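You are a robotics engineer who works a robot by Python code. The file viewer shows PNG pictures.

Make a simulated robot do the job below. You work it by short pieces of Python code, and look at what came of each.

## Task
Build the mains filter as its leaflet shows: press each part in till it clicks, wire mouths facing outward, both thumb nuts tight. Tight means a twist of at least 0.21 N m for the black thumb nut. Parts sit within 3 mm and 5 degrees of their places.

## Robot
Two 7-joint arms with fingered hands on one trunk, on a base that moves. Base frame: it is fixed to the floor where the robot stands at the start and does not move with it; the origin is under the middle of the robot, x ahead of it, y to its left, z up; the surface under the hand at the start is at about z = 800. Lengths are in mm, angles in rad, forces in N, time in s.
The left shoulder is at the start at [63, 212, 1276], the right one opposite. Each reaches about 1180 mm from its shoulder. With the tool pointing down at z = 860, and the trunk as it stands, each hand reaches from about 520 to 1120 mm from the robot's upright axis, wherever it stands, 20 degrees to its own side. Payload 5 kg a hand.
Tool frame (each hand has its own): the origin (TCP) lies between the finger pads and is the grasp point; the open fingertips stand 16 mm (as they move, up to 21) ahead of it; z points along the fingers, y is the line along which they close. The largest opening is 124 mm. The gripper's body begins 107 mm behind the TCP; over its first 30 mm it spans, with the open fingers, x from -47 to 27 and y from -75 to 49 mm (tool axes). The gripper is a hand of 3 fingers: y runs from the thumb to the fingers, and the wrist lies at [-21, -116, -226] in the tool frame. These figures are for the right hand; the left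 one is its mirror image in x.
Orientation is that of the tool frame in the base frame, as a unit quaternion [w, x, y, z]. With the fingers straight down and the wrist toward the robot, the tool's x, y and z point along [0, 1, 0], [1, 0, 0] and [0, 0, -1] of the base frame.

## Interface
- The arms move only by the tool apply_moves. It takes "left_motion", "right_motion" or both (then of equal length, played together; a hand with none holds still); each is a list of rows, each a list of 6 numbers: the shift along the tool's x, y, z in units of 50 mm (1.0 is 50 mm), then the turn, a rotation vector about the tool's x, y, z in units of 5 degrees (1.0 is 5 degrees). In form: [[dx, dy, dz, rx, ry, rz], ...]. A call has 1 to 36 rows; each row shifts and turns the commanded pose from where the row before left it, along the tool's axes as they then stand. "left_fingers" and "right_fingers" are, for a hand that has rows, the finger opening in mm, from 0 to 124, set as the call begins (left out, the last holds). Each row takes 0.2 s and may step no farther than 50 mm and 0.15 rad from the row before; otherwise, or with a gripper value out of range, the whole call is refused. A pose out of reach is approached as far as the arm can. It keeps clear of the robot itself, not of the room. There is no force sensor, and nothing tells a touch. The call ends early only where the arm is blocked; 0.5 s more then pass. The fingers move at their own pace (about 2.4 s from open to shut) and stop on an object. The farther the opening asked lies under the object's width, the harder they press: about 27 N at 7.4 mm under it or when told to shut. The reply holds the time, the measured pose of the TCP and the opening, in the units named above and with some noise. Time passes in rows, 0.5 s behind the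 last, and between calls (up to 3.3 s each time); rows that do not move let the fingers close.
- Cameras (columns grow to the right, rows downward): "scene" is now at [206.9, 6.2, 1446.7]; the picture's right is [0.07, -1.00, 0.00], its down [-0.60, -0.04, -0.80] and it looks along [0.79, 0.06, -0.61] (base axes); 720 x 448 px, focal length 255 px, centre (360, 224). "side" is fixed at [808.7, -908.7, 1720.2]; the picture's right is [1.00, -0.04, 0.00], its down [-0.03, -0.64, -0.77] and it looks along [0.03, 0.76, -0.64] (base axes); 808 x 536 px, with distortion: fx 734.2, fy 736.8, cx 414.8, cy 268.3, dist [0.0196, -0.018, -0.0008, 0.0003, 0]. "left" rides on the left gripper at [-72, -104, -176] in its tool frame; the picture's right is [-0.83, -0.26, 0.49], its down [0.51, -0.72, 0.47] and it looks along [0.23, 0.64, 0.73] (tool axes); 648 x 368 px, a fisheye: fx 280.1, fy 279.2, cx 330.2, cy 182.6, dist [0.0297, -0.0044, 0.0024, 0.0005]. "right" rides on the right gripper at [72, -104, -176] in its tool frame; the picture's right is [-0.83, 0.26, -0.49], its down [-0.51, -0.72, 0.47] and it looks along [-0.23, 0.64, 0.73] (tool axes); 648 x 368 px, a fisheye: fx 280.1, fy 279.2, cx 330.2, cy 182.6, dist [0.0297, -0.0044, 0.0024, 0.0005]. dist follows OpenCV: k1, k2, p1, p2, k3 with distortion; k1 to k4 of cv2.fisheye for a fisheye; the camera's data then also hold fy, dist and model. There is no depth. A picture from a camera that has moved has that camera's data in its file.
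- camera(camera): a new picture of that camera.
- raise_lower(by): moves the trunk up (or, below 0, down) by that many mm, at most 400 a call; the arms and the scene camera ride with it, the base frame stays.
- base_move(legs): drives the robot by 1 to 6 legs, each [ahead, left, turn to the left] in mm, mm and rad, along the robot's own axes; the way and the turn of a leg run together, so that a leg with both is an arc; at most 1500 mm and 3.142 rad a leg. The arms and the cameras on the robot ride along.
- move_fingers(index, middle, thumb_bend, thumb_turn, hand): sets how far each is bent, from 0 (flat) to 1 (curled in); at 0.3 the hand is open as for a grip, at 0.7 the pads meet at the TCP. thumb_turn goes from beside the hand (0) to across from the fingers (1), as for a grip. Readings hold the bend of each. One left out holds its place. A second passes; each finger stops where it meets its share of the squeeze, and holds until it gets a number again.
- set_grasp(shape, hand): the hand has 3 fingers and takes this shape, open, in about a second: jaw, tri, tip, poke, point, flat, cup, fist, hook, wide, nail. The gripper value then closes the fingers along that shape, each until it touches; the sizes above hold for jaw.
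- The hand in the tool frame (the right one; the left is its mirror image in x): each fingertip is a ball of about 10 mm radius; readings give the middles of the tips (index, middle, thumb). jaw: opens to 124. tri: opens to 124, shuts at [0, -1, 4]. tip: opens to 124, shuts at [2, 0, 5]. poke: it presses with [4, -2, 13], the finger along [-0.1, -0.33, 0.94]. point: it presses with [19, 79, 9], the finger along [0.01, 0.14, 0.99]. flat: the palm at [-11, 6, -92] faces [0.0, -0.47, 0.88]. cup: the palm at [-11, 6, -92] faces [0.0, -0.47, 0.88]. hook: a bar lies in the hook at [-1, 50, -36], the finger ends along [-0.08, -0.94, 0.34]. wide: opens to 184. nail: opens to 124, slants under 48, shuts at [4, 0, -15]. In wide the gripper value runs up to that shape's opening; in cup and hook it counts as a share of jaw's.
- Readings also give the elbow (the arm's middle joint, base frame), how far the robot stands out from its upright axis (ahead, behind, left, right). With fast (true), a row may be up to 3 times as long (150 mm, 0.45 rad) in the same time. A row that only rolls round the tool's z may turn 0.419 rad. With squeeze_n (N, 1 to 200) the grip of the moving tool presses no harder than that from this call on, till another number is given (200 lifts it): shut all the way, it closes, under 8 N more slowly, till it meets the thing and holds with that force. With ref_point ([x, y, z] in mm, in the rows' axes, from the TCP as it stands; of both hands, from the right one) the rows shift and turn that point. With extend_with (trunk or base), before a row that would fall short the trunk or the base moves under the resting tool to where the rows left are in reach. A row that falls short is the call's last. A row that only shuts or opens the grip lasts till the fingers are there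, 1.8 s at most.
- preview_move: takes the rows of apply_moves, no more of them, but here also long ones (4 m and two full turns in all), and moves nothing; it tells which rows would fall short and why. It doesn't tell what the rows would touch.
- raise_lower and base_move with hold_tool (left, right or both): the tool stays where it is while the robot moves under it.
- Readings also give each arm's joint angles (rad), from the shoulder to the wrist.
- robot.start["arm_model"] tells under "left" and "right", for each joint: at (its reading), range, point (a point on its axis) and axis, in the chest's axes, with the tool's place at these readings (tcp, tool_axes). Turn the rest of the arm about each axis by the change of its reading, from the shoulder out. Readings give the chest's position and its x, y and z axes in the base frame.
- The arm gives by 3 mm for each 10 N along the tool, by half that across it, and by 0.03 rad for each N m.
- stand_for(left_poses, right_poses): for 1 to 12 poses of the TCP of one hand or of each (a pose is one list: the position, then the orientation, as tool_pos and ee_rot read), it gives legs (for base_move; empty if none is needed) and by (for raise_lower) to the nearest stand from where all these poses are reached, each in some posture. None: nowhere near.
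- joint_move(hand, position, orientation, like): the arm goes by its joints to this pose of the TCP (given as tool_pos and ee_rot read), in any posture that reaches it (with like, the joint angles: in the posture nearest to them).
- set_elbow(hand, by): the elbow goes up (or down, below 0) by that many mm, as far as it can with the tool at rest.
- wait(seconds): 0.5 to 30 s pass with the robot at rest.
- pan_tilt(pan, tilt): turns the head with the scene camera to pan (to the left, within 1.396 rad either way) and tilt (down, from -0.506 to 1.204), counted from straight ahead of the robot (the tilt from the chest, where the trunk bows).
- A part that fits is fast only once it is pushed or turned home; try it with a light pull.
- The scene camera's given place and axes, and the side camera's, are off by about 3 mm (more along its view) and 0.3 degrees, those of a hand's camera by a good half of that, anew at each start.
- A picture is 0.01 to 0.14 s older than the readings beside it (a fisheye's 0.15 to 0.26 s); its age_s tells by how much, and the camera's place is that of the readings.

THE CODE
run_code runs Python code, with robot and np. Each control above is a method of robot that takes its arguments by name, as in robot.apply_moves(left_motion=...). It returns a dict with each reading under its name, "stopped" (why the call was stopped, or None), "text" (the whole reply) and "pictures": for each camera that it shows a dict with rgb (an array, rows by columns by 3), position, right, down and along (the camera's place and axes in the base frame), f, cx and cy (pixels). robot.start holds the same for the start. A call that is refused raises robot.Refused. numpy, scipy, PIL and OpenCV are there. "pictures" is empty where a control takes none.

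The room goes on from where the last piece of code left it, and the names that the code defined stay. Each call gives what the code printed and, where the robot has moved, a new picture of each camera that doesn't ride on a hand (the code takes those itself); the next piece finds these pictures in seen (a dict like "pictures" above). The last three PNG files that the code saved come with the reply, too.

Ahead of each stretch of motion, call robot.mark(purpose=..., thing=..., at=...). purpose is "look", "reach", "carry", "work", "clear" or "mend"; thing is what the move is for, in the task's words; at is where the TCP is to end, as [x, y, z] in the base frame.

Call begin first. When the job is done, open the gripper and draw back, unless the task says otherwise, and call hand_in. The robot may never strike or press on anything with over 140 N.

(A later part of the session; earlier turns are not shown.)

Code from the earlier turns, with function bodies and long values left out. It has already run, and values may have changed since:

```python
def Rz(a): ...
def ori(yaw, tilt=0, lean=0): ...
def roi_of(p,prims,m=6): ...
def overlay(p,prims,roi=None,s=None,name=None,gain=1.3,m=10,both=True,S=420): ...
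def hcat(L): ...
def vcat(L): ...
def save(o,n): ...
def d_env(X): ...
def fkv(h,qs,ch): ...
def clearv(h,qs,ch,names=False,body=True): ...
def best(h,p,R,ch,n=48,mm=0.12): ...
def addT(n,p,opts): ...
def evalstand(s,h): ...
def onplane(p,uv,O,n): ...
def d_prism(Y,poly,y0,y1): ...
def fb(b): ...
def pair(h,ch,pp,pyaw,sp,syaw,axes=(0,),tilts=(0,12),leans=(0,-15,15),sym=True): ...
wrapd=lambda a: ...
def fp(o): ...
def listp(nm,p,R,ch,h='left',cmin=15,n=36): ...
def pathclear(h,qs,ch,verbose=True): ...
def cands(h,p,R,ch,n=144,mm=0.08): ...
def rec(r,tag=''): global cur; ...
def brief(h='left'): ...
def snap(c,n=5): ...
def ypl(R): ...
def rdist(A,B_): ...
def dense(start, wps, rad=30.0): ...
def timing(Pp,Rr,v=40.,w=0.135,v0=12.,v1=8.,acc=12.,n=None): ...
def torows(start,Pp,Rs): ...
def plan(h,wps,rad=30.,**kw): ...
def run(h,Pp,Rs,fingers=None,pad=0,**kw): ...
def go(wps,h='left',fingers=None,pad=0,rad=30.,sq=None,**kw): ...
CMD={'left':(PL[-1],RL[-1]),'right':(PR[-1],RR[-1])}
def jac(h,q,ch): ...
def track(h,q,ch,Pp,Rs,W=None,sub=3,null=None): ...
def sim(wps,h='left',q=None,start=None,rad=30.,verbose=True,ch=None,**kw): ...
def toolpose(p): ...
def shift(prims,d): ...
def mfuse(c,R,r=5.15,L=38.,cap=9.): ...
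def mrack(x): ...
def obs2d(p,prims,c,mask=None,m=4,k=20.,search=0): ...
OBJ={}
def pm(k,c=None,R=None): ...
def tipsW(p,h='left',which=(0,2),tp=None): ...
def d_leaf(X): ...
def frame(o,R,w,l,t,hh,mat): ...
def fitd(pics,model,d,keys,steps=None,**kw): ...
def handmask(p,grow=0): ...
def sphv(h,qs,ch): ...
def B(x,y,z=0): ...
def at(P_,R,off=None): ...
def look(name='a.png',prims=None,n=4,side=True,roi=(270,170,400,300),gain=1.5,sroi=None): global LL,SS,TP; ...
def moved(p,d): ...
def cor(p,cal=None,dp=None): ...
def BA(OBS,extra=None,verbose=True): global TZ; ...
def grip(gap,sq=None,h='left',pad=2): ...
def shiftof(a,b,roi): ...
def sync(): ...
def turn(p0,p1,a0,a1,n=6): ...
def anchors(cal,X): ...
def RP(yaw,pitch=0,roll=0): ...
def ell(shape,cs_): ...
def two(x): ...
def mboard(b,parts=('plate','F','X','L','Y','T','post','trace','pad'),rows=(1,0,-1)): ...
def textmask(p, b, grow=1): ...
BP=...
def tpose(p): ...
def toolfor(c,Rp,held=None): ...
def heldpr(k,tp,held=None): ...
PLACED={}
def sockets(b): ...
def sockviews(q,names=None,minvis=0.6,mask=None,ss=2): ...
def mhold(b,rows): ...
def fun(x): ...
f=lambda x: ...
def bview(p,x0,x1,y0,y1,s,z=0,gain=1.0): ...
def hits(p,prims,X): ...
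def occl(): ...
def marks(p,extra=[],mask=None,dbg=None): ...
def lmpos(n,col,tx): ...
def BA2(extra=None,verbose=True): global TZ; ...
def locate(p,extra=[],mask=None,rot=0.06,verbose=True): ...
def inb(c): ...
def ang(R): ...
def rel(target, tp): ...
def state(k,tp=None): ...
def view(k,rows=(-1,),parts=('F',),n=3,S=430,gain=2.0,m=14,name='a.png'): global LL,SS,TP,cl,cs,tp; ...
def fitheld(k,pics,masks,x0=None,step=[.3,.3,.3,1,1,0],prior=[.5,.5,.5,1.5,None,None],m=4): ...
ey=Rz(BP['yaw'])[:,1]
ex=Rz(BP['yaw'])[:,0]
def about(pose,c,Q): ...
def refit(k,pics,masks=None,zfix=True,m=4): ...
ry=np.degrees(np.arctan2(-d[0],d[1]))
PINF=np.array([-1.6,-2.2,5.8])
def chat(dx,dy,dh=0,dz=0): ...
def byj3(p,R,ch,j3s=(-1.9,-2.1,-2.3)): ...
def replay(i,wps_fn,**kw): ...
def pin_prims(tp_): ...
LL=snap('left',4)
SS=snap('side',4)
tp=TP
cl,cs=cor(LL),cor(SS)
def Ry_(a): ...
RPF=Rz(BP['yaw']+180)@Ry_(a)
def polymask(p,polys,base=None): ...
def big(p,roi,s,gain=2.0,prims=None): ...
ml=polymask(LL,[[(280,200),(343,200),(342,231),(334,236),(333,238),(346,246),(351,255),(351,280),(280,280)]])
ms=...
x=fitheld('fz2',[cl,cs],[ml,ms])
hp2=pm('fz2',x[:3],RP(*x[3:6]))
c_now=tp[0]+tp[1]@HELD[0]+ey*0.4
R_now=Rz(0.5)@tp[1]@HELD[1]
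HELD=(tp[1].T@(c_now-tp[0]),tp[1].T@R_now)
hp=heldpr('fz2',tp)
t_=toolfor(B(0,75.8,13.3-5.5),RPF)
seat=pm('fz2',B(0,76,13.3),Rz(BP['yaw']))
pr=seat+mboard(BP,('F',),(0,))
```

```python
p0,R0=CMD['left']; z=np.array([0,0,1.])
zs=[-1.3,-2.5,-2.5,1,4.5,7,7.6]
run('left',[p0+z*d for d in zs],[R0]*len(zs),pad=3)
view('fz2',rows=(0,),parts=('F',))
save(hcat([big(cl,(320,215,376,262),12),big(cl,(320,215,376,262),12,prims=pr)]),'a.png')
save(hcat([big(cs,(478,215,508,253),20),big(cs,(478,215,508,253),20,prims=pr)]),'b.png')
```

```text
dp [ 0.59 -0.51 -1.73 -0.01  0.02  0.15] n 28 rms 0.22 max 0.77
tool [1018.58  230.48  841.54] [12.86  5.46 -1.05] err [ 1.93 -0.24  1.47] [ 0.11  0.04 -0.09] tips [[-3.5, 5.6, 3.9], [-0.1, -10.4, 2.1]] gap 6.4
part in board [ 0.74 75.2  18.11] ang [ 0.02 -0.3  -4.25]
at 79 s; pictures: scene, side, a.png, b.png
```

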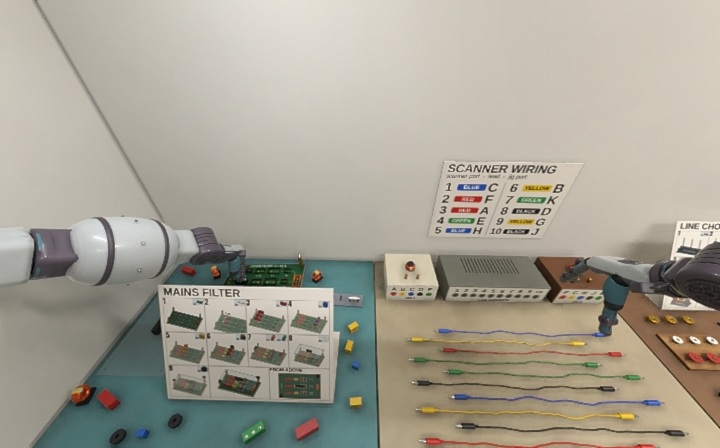

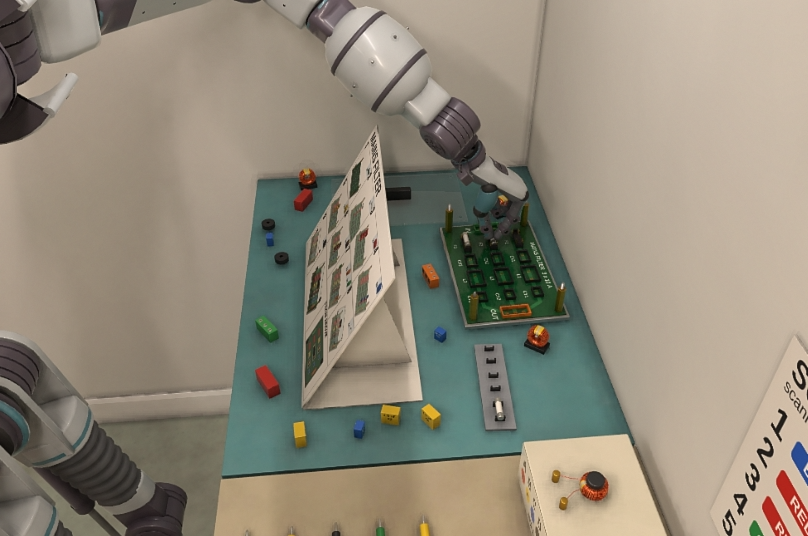

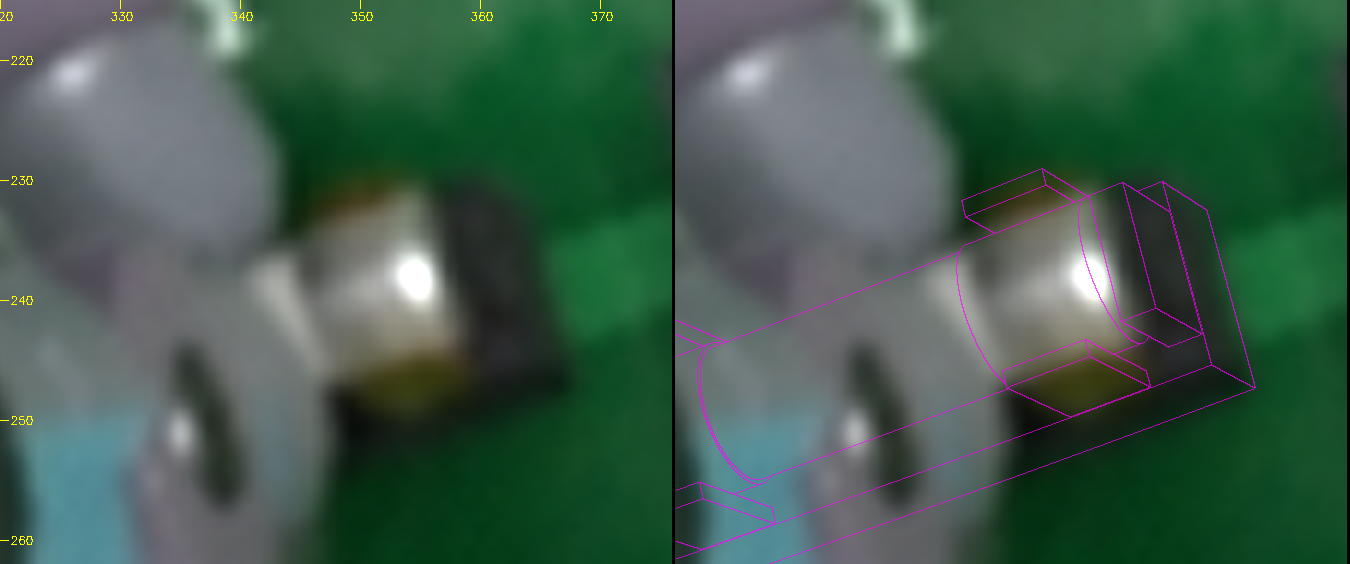

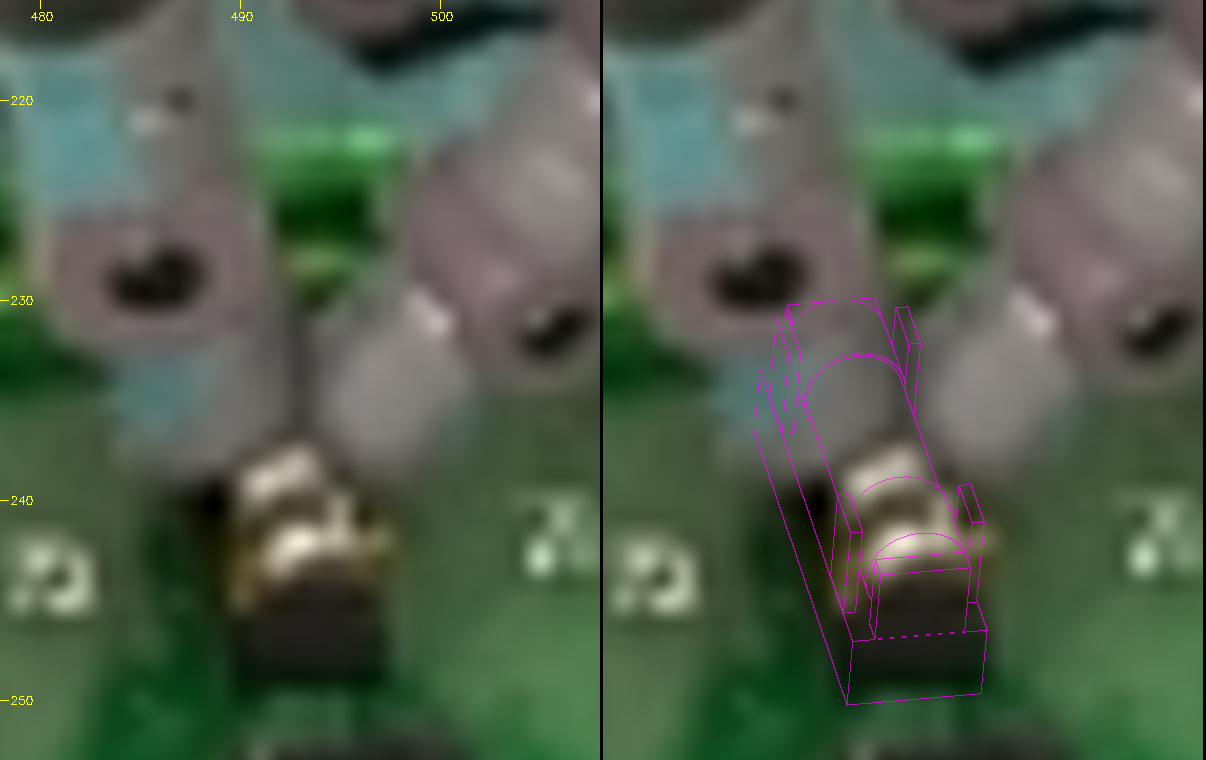

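```python
PLACED['F2']=seat
refit('fz3',[cs],zfix=True) if 0 else None
p0,R0=CMD['left']; a0=ypl(R0)
for a1 in ([ry+8.5,6,0],[ry+8.5,8,0],[ry-180+8.5,1,0]):
    g=at(OBJ['fz3']['c']+[0,0,0.2],ori(*a1),PINF)
    wp=[(np.r_[p0[:2],905],R0)]+turn(np.r_[p0[:2],915],np.r_[g[0][:2],915],a0,a1)+[g]
    print(a1); q1,c,mg=sim(wp)
    tgt=at(B(52,76,13.3),ori(13.3,1.5),PINF)
    wp=[(np.r_[g[0][:2],905],g[1])]+turn(np.r_[g[0][:2],915],np.r_[tgt[0][:2],915],a1,[13.3,1.5,0])+[tgt]
    sim(wp,q=q1[-1],start=g)
```

```text
[np.float64(7.530711336899902), 6, 0]
rows 16 minclr -4 bulge/leaflet @15 [ 978. -183.  823.] | end clr -4 bulge/leaflet | margin 0.47 @0 | dq 0.07 err 0.0 | qend [ 1.56  0.55 -2.01  1.73  0.69 -1.07  1.71]
rows 17 minclr 3 wrist/leaflet @0 [ 978. -183.  840.] | end clr 21 bulge/leaflet | margin 0.48 @15 | dq 0.07 err 0.0 | qend [ 1.62  0.99 -2.08  1.4   0.89 -0.56  1.19]
[np.float64(7.530711336899902), 8, 0]
rows 16 minclr 1 bulge/leaflet @15 [ 979. -183.  823.] | end clr 1 bulge/leaflet | margin 0.47 @0 | dq 0.07 err 0.0 | qend [ 1.56  0.54 -2.01  1.71  0.74 -1.06  1.68]
rows 17 minclr 10 wrist/leaflet @0 [ 979. -183.  840.] | end clr 20 bulge/leaflet | margin 0.49 @15 | dq 0.07 err 0.0 | qend [ 1.62  0.99 -2.08  1.4   0.89 -0.56  1.19]
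[np.float64(-172.4692886631001), 1, 0]
rows 30 minclr 23 wrist/Bwall @25 [ 975. -172.  915.] | end clr 26 wrist/Bwall | margin 0.41 @6 | dq 0.23 err 0.0 | qend [ 1.49  0.27 -1.88  1.02  2.04 -1.55 -2.35]
rows 30 minclr 18 wrist/Bwall @4 [ 983. -145.  911.] | end clr 22 pip/Bwall | margin 0.20 @23 | dq 0.30 err 0.0 | qend [ 1.73  0.94 -2.28  1.4   0.89 -0.49  1.3 ]
at 79 s; pictures: none, as the robot has not moved
```

```python
for tl,ln in ((4,-10),(4,-15),(6,-10),(6,-15),(3,-20),(5,-20)):
    a1=[ry+8.5,tl,ln]
    g=at(OBJ['fz3']['c']+[0,0,0.2],ori(*a1),PINF)
    wp=[(np.r_[p0[:2],905],R0)]+turn(np.r_[p0[:2],915],np.r_[g[0][:2],915],a0,a1)+[g]
    print(a1); q1,c,mg=sim(wp)
    a2=[13.3,tl,ln]
    tgt=at(B(52,76,13.3),ori(*a2),PINF)
    wp=[(np.r_[g[0][:2],905],g[1])]+turn(np.r_[g[0][:2],915],np.r_[tgt[0][:2],915],a1,a2)+[tgt]
    sim(wp,q=q1[-1],start=g)
```

```text
[np.float64(7.530711336899902), 4, -10]
rows 16 minclr -3 bulge/leaflet @15 [ 978. -184.  823.] | end clr -3 bulge/leaflet | margin 0.47 @0 | dq 0.08 err 0.0 | qend [ 1.58  0.46 -2.04  1.7   0.69 -1.23  1.68]
rows 17 minclr 10 bulge/leaflet @0 [ 978. -184.  840.] | end clr 20 pip/Bwall | margin 0.46 @16 | dq 0.07 err 0.0 | qend [ 1.64  0.92 -2.11  1.39  0.87 -0.73  1.15]
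[np.float64(7.530711336899902), 4, -15]
rows 16 minclr -2 bulge/leaflet @15 [ 978. -185.  823.] | end clr -2 bulge/leaflet | margin 0.47 @0 | dq 0.08 err 0.0 | qend [ 1.59  0.41 -2.06  1.67  0.72 -1.3   1.64]
rows 17 minclr 11 bulge/leaflet @0 [ 978. -185.  840.] | end clr 19 pip/Bwall | margin 0.44 @16 | dq 0.07 err 0.0 | qend [ 1.65  0.89 -2.13  1.39  0.83 -0.81  1.16]
[np.float64(7.530711336899902), 6, -10]
rows 16 minclr 3 bulge/leaflet @15 [ 979. -184.  823.] | end clr 3 bulge/leaflet | margin 0.47 @0 | dq 0.07 err 0.0 | qend [ 1.58  0.45 -2.04  1.69  0.74 -1.21  1.65]
rows 17 minclr 16 bulge/leaflet @0 [ 979. -184.  840.] | end clr 18 pip/Bwall | margin 0.46 @16 | dq 0.07 err 0.0 | qend [ 1.65  0.91 -2.1   1.37  0.95 -0.74  1.09]
[np.float64(7.530711336899902), 6, -15]
rows 16 minclr 4 bulge/leaflet @15 [ 979. -185.  823.] | end clr 4 bulge/leaflet | margin 0.47 @0 | dq 0.08 err 0.0 | qend [ 1.59  0.41 -2.06  1.66  0.77 -1.28  1.61]
rows 17 minclr 17 bulge/leaflet @0 [ 979. -185.  840.] | end clr 18 pip/Bwall | margin 0.44 @16 | dq 0.07 err 0.0 | qend [ 1.65  0.88 -2.12  1.37  0.89 -0.81  1.1 ]
[np.float64(7.530711336899902), 3, -20]
rows 16 minclr -5 bulge/leaflet @15 [ 978. -185.  823.] | end clr -5 bulge/leaflet | margin 0.47 @0 | dq 0.08 err 0.0 | qend [ 1.59  0.36 -2.08  1.65  0.73 -1.37  1.62]
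rows 17 minclr 8 bulge/leaflet @0 [ 978. -185.  840.] | end clr 19 pip/Bwall | margin 0.41 @16 | dq 0.06 err 0.0 | qend [ 1.66  0.86 -2.15  1.41  0.76 -0.88  1.2 ]
[np.float64(7.530711336899902), 5, -20]
rows 16 minclr 1 bulge/leaflet @15 [ 979. -185.  823.] | end clr 1 bulge/leaflet | margin 0.47 @0 | dq 0.08 err 0.0 | qend [ 1.59  0.36 -2.08  1.64  0.77 -1.35  1.59]
rows 17 minclr 14 bulge/leaflet @0 [ 979. -185.  840.] | end clr 18 pip/Bwall | margin 0.42 @16 | dq 0.06 err 0.0 | qend [ 1.66  0.85 -2.15  1.38  0.82 -0.88  1.14]
at 79 s; pictures: none, as the robot has not moved
```

```python
a1=[ry-180+8.5,1,0]
g=at(OBJ['fz3']['c']+[0,0,0.3],ori(*a1),PINF); pre=(g[0]+[0,0,20],g[1])
wp=[(np.r_[p0[:2],905],R0)]+turn(np.r_[p0[:2],915],np.r_[g[0][:2],912],a0,a1)+[pre]
qs,c,mg=sim(wp)
robot.mark(purpose='reach',thing='third fuse',at=[float(v) for v in g[0]])
go(wp,fingers=22,pad=3); brief()
LL=snap('left',4); SS=snap('side',4); TP=toolpose(LL); print(TP[0],ypl(TP[1]),TP[0]-CMD['left'][0],cur['left_fingertips'])
pr=pm('fz3'); cl,cs=cor(LL),cor(SS)
save(vcat([overlay(cl,pr,roi=roi_of(cl,pr,25),S=450,gain=1.8),overlay(cs,pr,roi=roi_of(cs,pr,15),S=450,gain=1.5)]),'a.png')
pr=PLACED['F2']+PLACED['F3']; save(overlay(cs,pr,roi=roi_of(cs,pr,8),S=500,gain=1.8),'b.png')
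```

```text
rows 29 minclr 23 wrist/Bwall @24 [ 976. -161.  912.] | end clr 26 wrist/Bwall | margin 0.41 @6 | dq 0.23 err 0.0 | qend [ 1.51  0.29 -1.87  1.05  2.05 -1.56 -2.32]
t 85.3 stop None | left [974.5, -183.8, 840.8] gap 21.7 q [ 1.49  0.29 -1.84  1.04  2.02 -1.57 -2.33] E [779.0, 67.9, 1245.8] clr 25 wrist/Bwall chest [306.9, -248.4, 1373.7]
[ 976.39 -184.37  841.09] [-172.26    0.88   -0.21] [ 2.59  2.43 -1.97] [[-2.5, 20.8, 5.8], [12.3, -3.6, -56.4], [-0.3, -21.5, 3.1]]
at 85 s; pictures: scene, side, a.png, b.png
```

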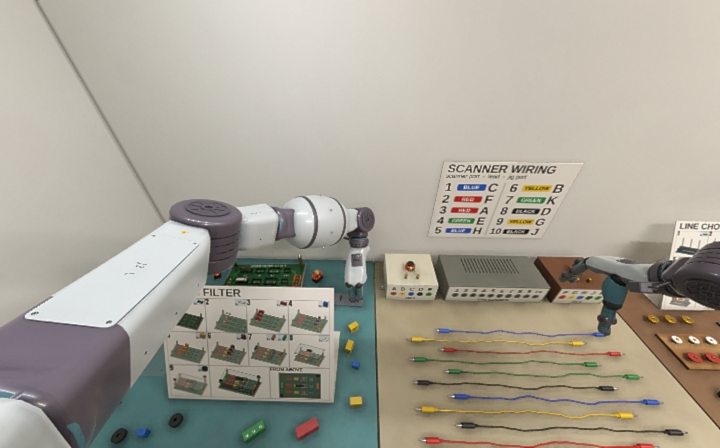

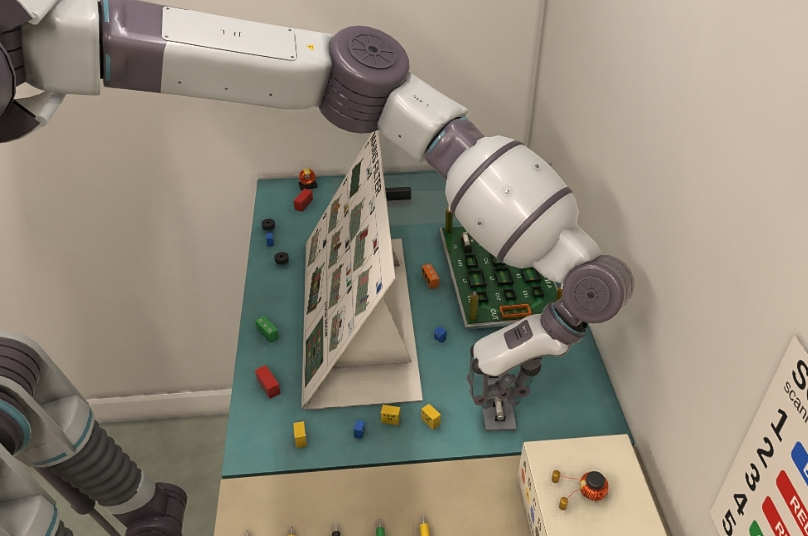

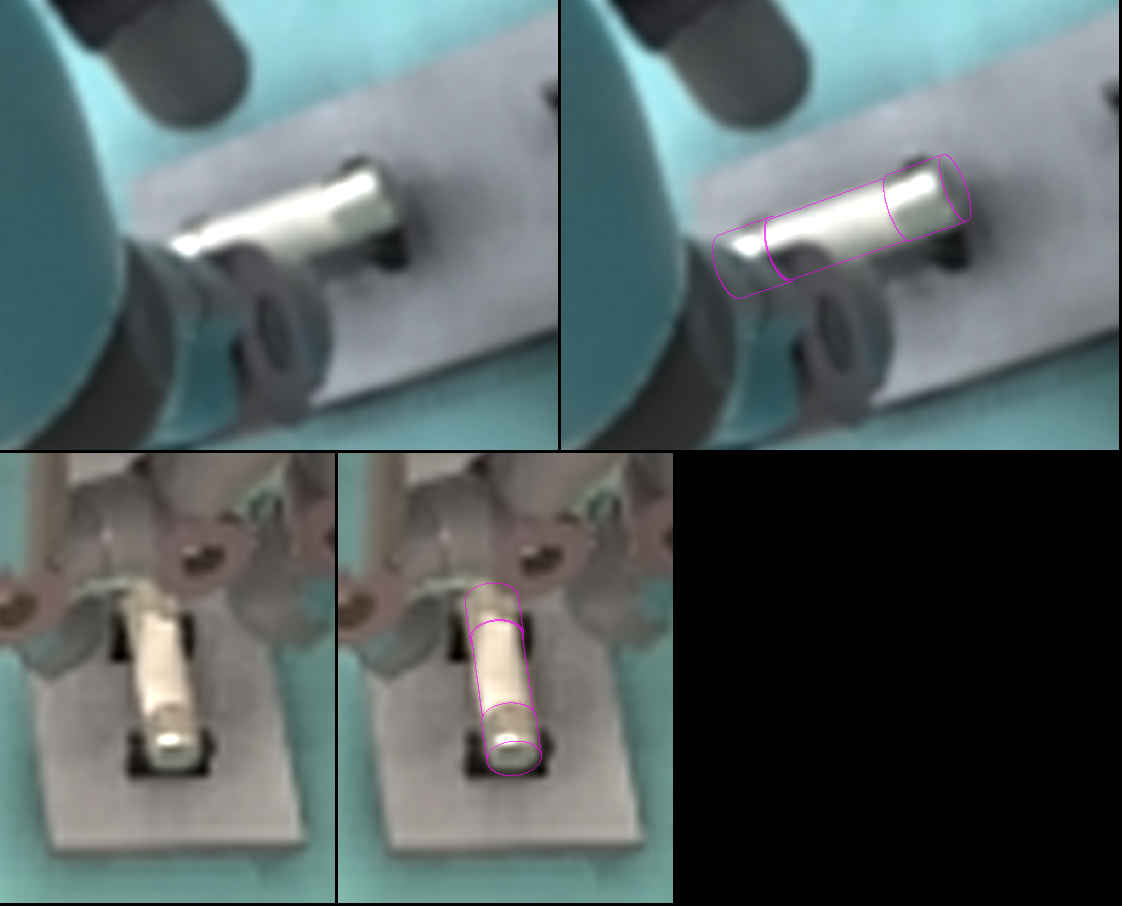

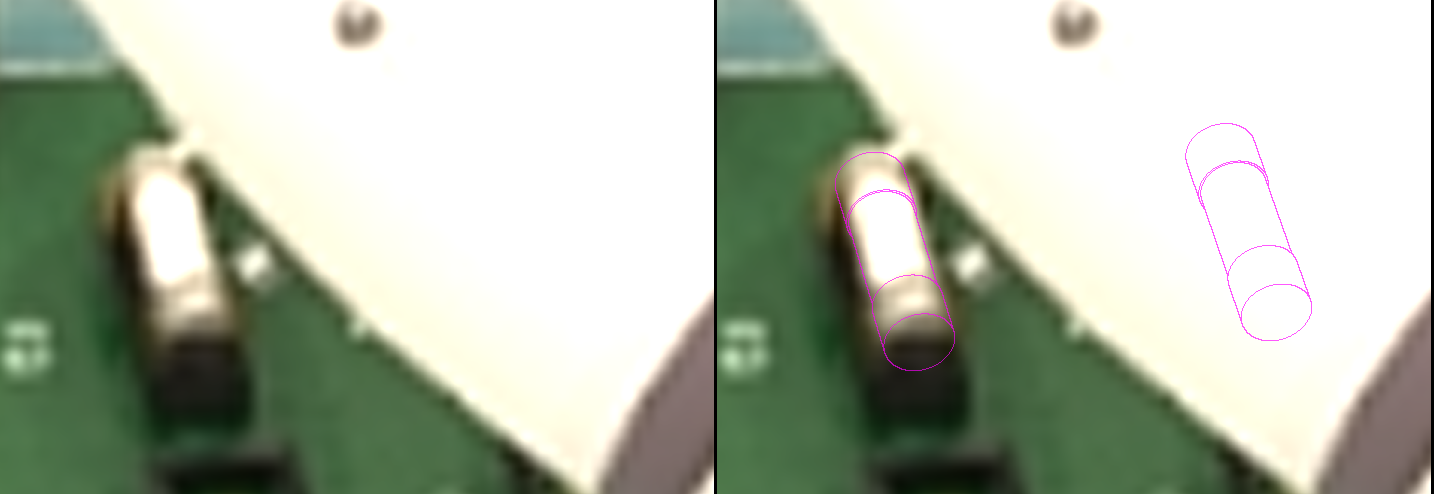

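```python
go([rel(g,TP)],v1=4)
r=grip(0,sq=12,pad=2); brief()
LL=snap('left',4); SS=snap('side',4); TP=toolpose(LL); print(TP[0],ypl(TP[1]),'vs goal',TP[0]-g[0],cur['left_fingertips'])
HELD=(TP[1].T@(OBJ['fz3']['c']-TP[0]),TP[1].T@Rz(OBJ['fz3']['yaw'])); print(HELD[0])
cl,cs=cor(LL),cor(SS); pr=pm('fz3')
save(vcat([overlay(cl,pr,roi=roi_of(cl,pr,15),S=450,gain=1.8),overlay(cs,pr,roi=roi_of(cs,pr,12),S=450,gain=1.5)]),'a.png')
```

```text
t 87.8 stop None | left [972.7, -186.5, 823.1] gap 4.1 q [ 1.46  0.27 -1.84  1.01  2.   -1.57 -2.34] E [772.8, 58.6, 1234.1] clr 28 wrist/Bwall chest [307.2, -247.7, 1373.6]
[ 972.   -187.54  824.47] [-172.67    1.01    0.26] vs goal [-1.8  -0.74  1.41] [[-2.9, 9.8, 4.5], [13.4, -5.1, -68.2], [0.1, -14.3, 3.0]]
[-2.08 -4.04  7.56]
at 88 s; pictures: scene, side, a.png
```

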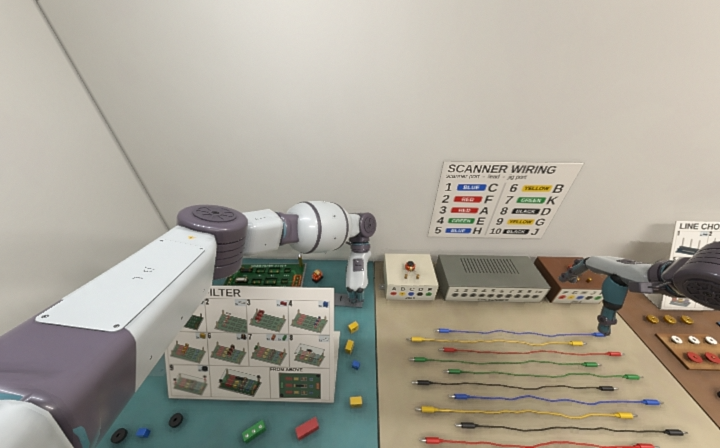

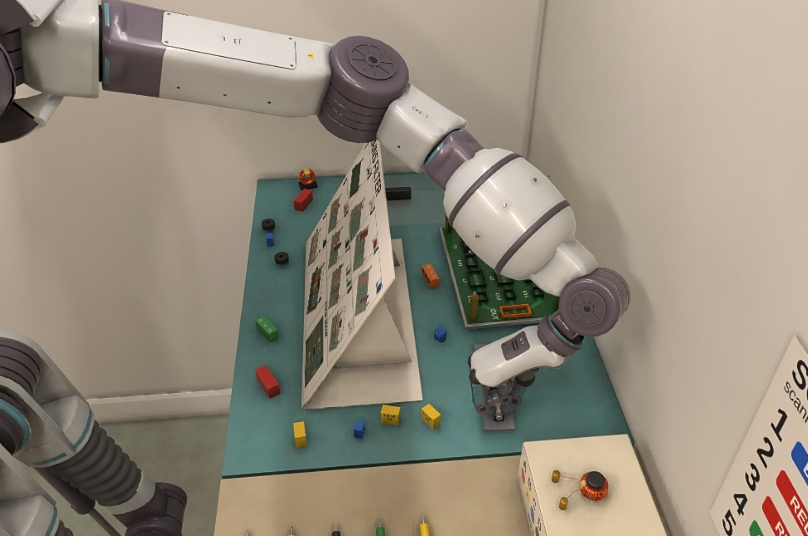

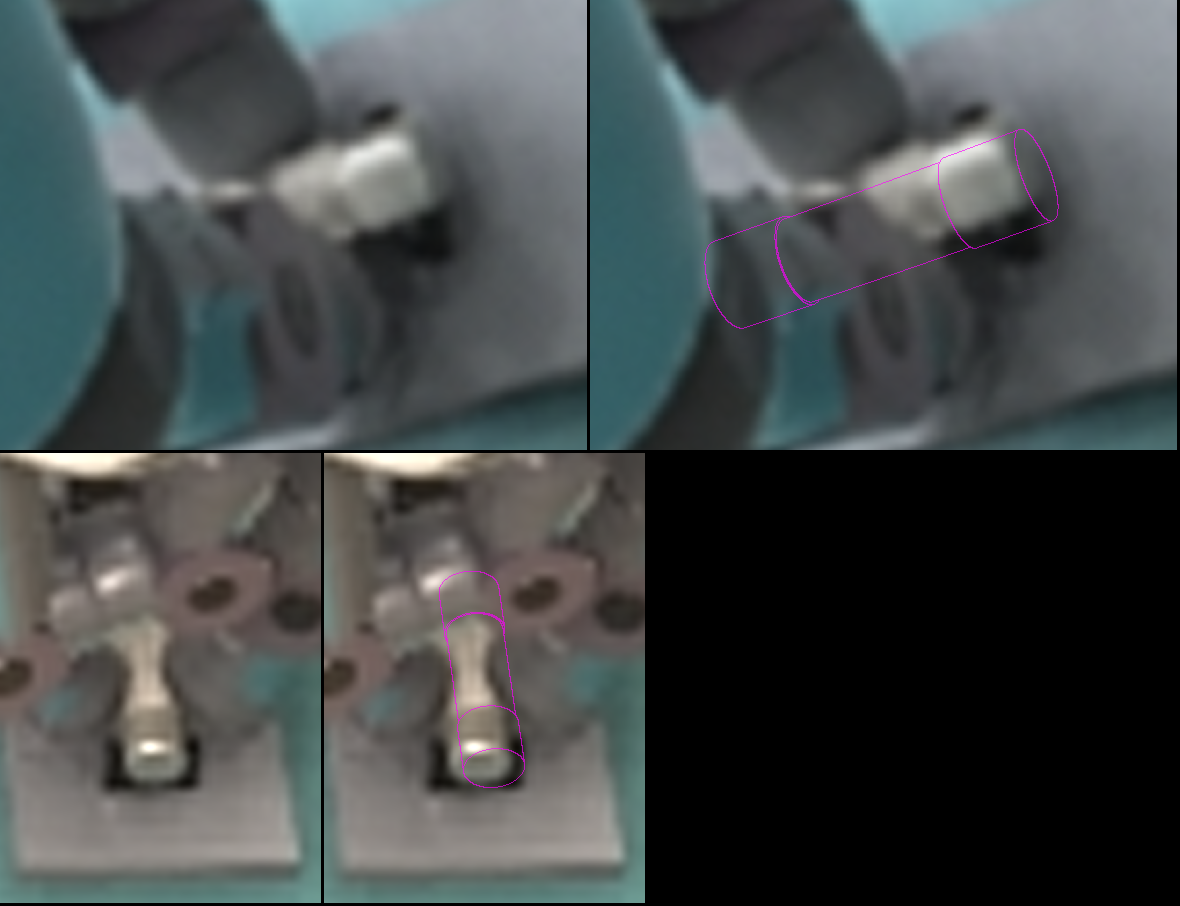

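```python
HELD=(np.array([-1.7,-2.1,7.5]),TP[1].T@Rz(-2.2))
RPF=Rz(BP['yaw']+180)@Ry_(-1.8)
tgt=toolfor(B(52,76,13.3+15),RPF); p0,R0=CMD['left']
a0=ypl(R0); a1=ypl(tgt[1]); print(a0,a1,tgt[0])
wp=[(np.r_[p0[:2],905],R0)]+turn(np.r_[p0[:2],915],np.r_[tgt[0][:2]+[-6,0],915],a0,a1)+[(tgt[0]+[0,0,25],tgt[1]),tgt]
qs,c,mg=sim(wp,v0=6)
assert c.min()>12 and mg.min()>0.15
robot.mark(purpose='carry',thing='third fuse',at=[float(v) for v in toolfor(B(52,76,13.3),RPF)[0]])
go(wp,pad=3,v0=6); brief()
view('fz3',rows=(1,),parts=('F',))
hp=heldpr('fz3',tp); pr=hp+mboard(BP,('F',),(1,))
def two(pr,ref=None,sl=12,ss=20,ml=10,ms=7,gain=2.0):
    ref=ref or pr
    rl=roi_of(cl,ref,ml); rs=roi_of(cs,ref,ms)
    sl=min(sl,int(790/(rl[2]-rl[0]))); ss=min(ss,int(790/(rs[2]-rs[0])),int(900/(rs[3]-rs[1])))
    save(hcat([big(cl,rl,sl,gain),big(cl,rl,sl,gain,prims=pr)]),'a.png')
    save(hcat([big(cs,rs,ss,gain),big(cs,rs,ss,gain,prims=pr)]),'b.png')
two(pr)
```

```text
[-172.68    1.12    0.21] [14.74  2.79 -0.04] [1068.97  238.16  851.19]
rows 30 minclr 21 wrist/Bwall @5 [ 983. -136.  913.] | end clr 22 pip/Bwall | margin 0.39 @23 | dq 0.25 err 0.0 | qend [ 1.68  0.98 -2.14  1.41  0.96 -0.58  1.18]
t 94.5 stop None | left [1069.5, 240.0, 847.9] gap 4.2 q [ 1.65  0.99 -2.09  1.4   0.96 -0.59  1.15] E [614.5, 346.7, 1324.3] clr 21 pip/Bwall chest [308.0, -248.3, 1372.3]
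dp [ 2.56 -0.01  1.06 -0.02 -0.    0.08] n 29 rms 0.56 max 3.15
tool [1070.42  238.68  850.24] [14.58  3.04 -0.1 ] err [ 1.45  0.52 -0.96] [-0.16  0.25 -0.06] tips [[-2.9, 9.8, 4.5], [0.1, -14.3, 3.0]] gap 4.2
part in board [53.46 76.4  27.35] ang [-0.17 -0.02 -2.06]
at 95 s; pictures: scene, side, a.png, b.png
```

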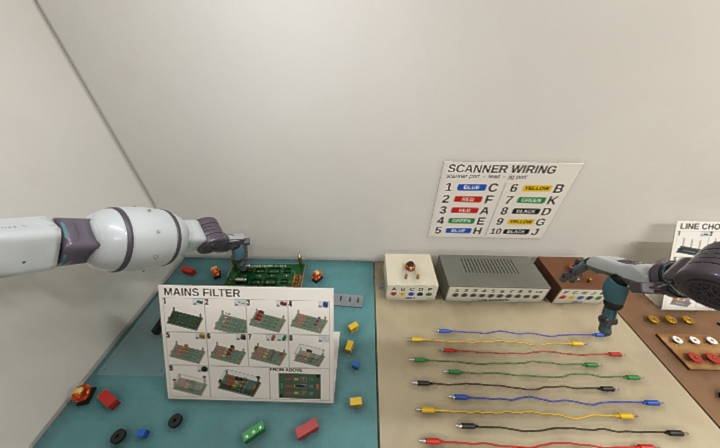

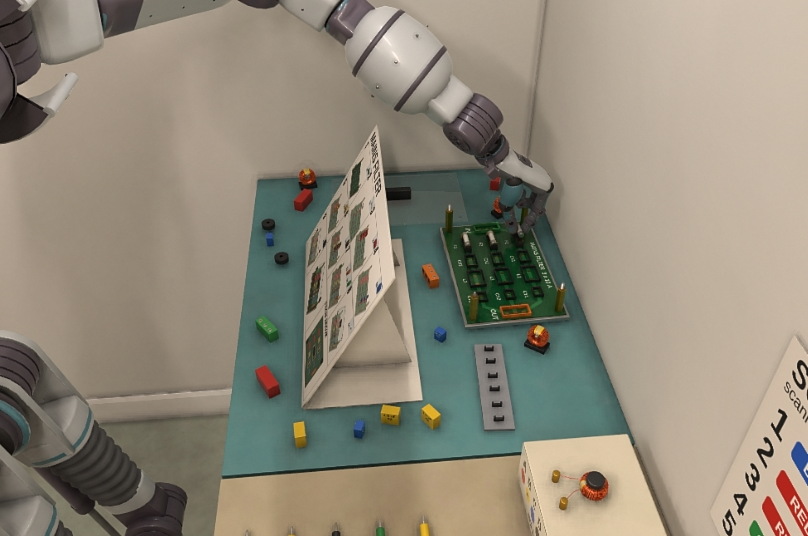

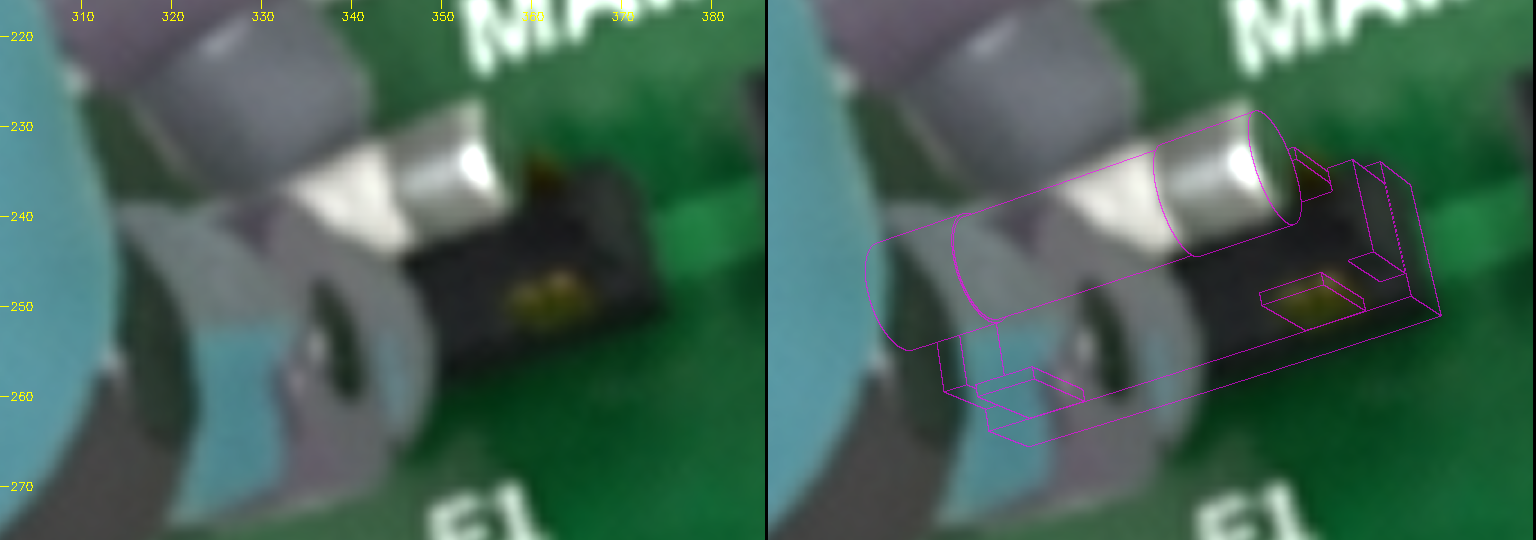

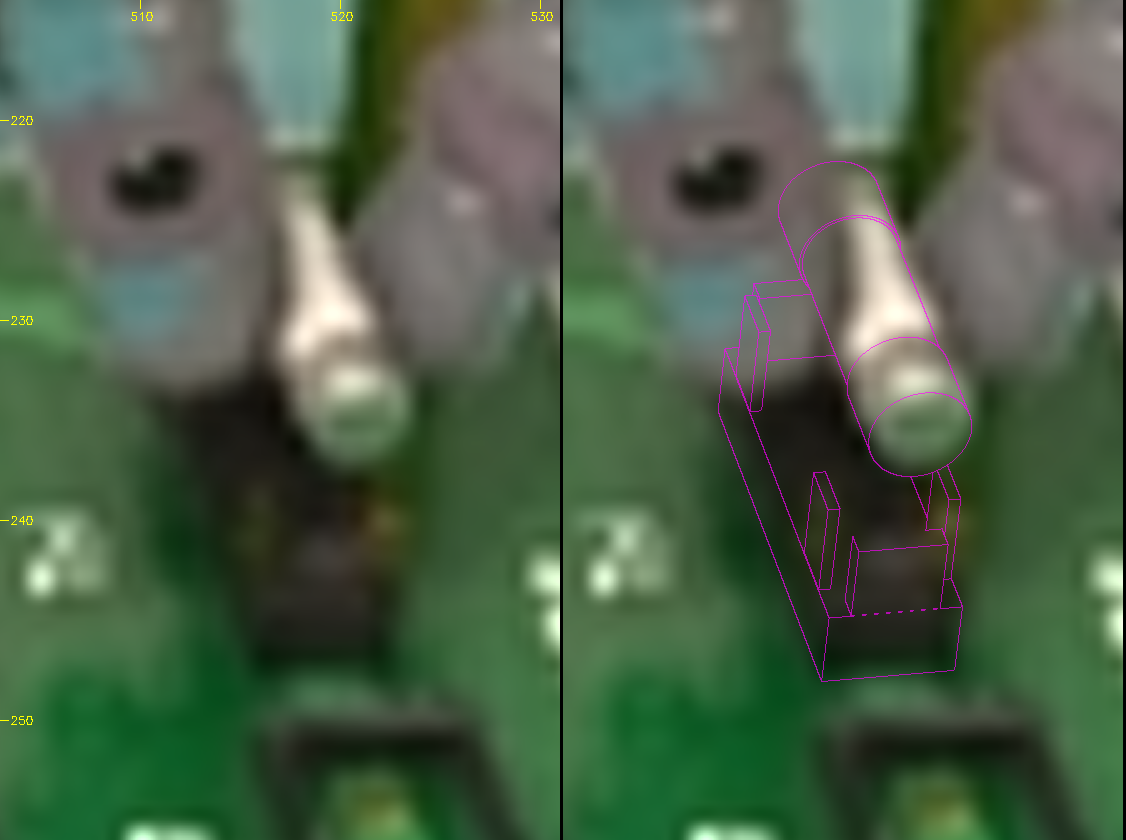

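```python
c_now=tp[0]+tp[1]@HELD[0]+ey*0.4+ex*0.25; R_now=tp[1]@HELD[1]
HELD=(tp[1].T@(c_now-tp[0]),tp[1].T@R_now)
go([rel(toolfor(B(52,76,22.5),RPF),tp)],v0=4,v1=3,pad=3)
view('fz3',rows=(1,),parts=('F',))
hp=heldpr('fz3',tp); pr=hp+mboard(BP,('F',),(1,)); two(pr)
```

```text
dp [ 1.26  0.08  0.   -0.02  0.01  0.03] n 27 rms 0.57 max 3.37
tool [1069.53  237.85  845.21] [15.08  2.99 -0.13] err [ 2.23  0.64 -1.14] [ 0.18  0.45 -0.16] tips [[-2.9, 9.8, 4.5], [0.1, -14.3, 3.0]] gap 4.2
part in board [52.77 76.04 22.32] ang [ 0.34 -0.06 -2.01]
at 95 s; pictures: scene, side, a.png, b.png
```

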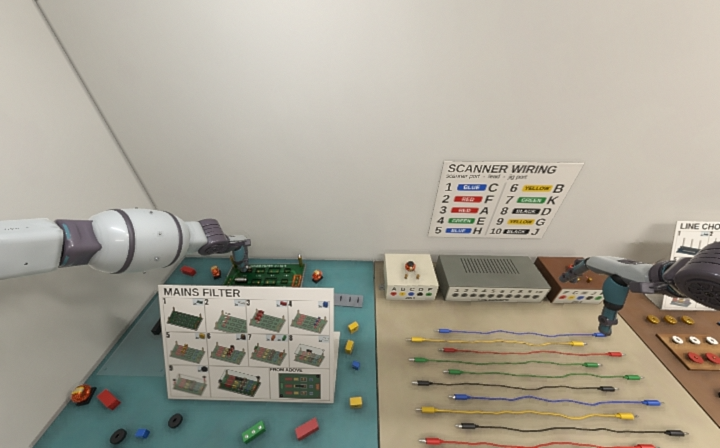

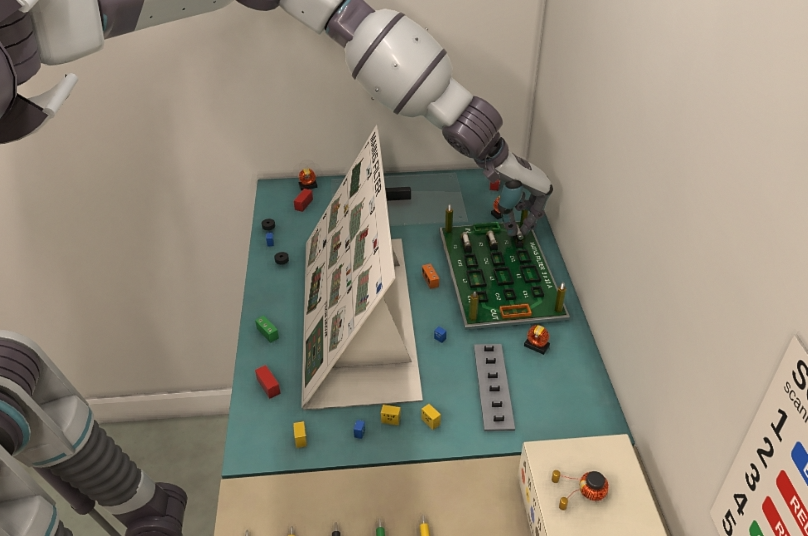

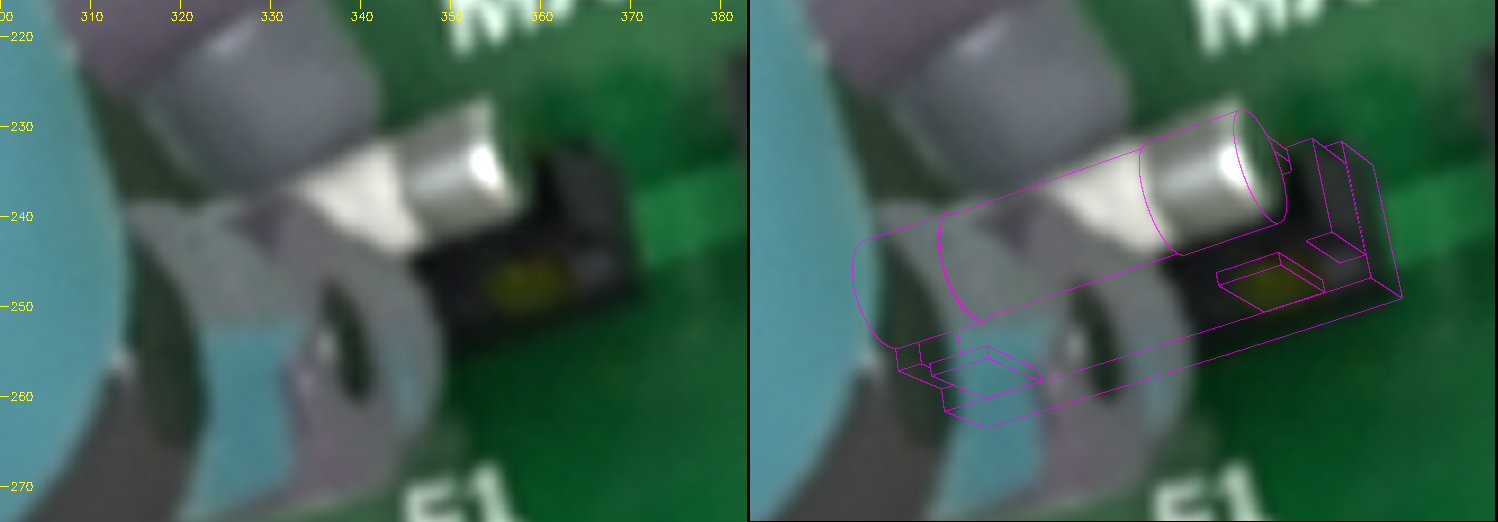

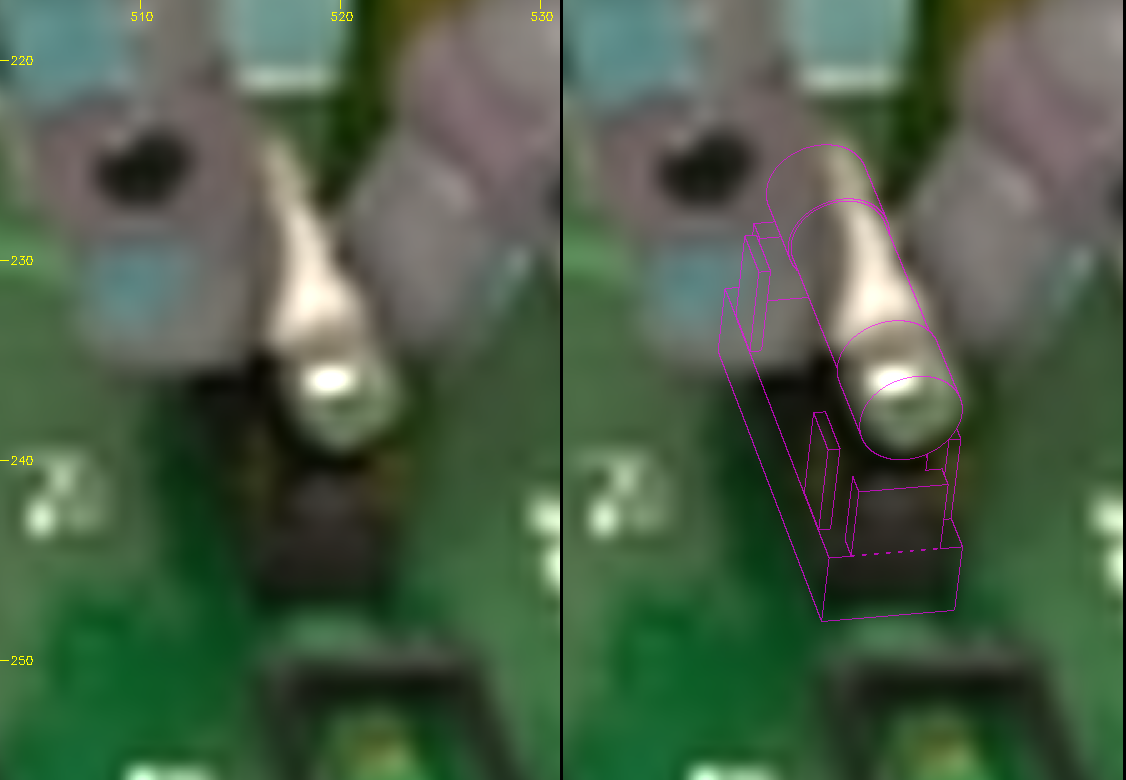

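```python
robot.mark(purpose='work',thing='third fuse',at=[float(v) for v in toolfor(B(52,76,13.3),RPF)[0]])
tg=[rel(toolfor(B(51.7,76,z_),RPF),tp) for z_ in (21.5,19,16,13,10,7.5,6)]
run('left',[t[0] for t in tg],[t[1] for t in tg],pad=3)
view('fz3',rows=(1,),parts=('F',))
seat=pm('fz3',B(52,76,13.3),Rz(BP['yaw'])); pr=seat+mboard(BP,('F',),(1,)); two(pr)
```

```text
dp [ 1.67  0.64 -0.16 -0.08 -0.    0.05] n 25 rms 0.23 max 0.65
tool [1068.38  237.64  834.48] [14.58  2.26  0.  ] err [2.16 0.57 4.45] [ 0.01 -0.08 -0.11] tips [[-2.9, 9.8, 4.5], [0.1, -14.3, 3.0]] gap 5.0
part in board [51.68 75.95 11.57] ang [-0.16 -0.05 -1.27]
at 98 s; pictures: scene, side, a.png, b.png
```

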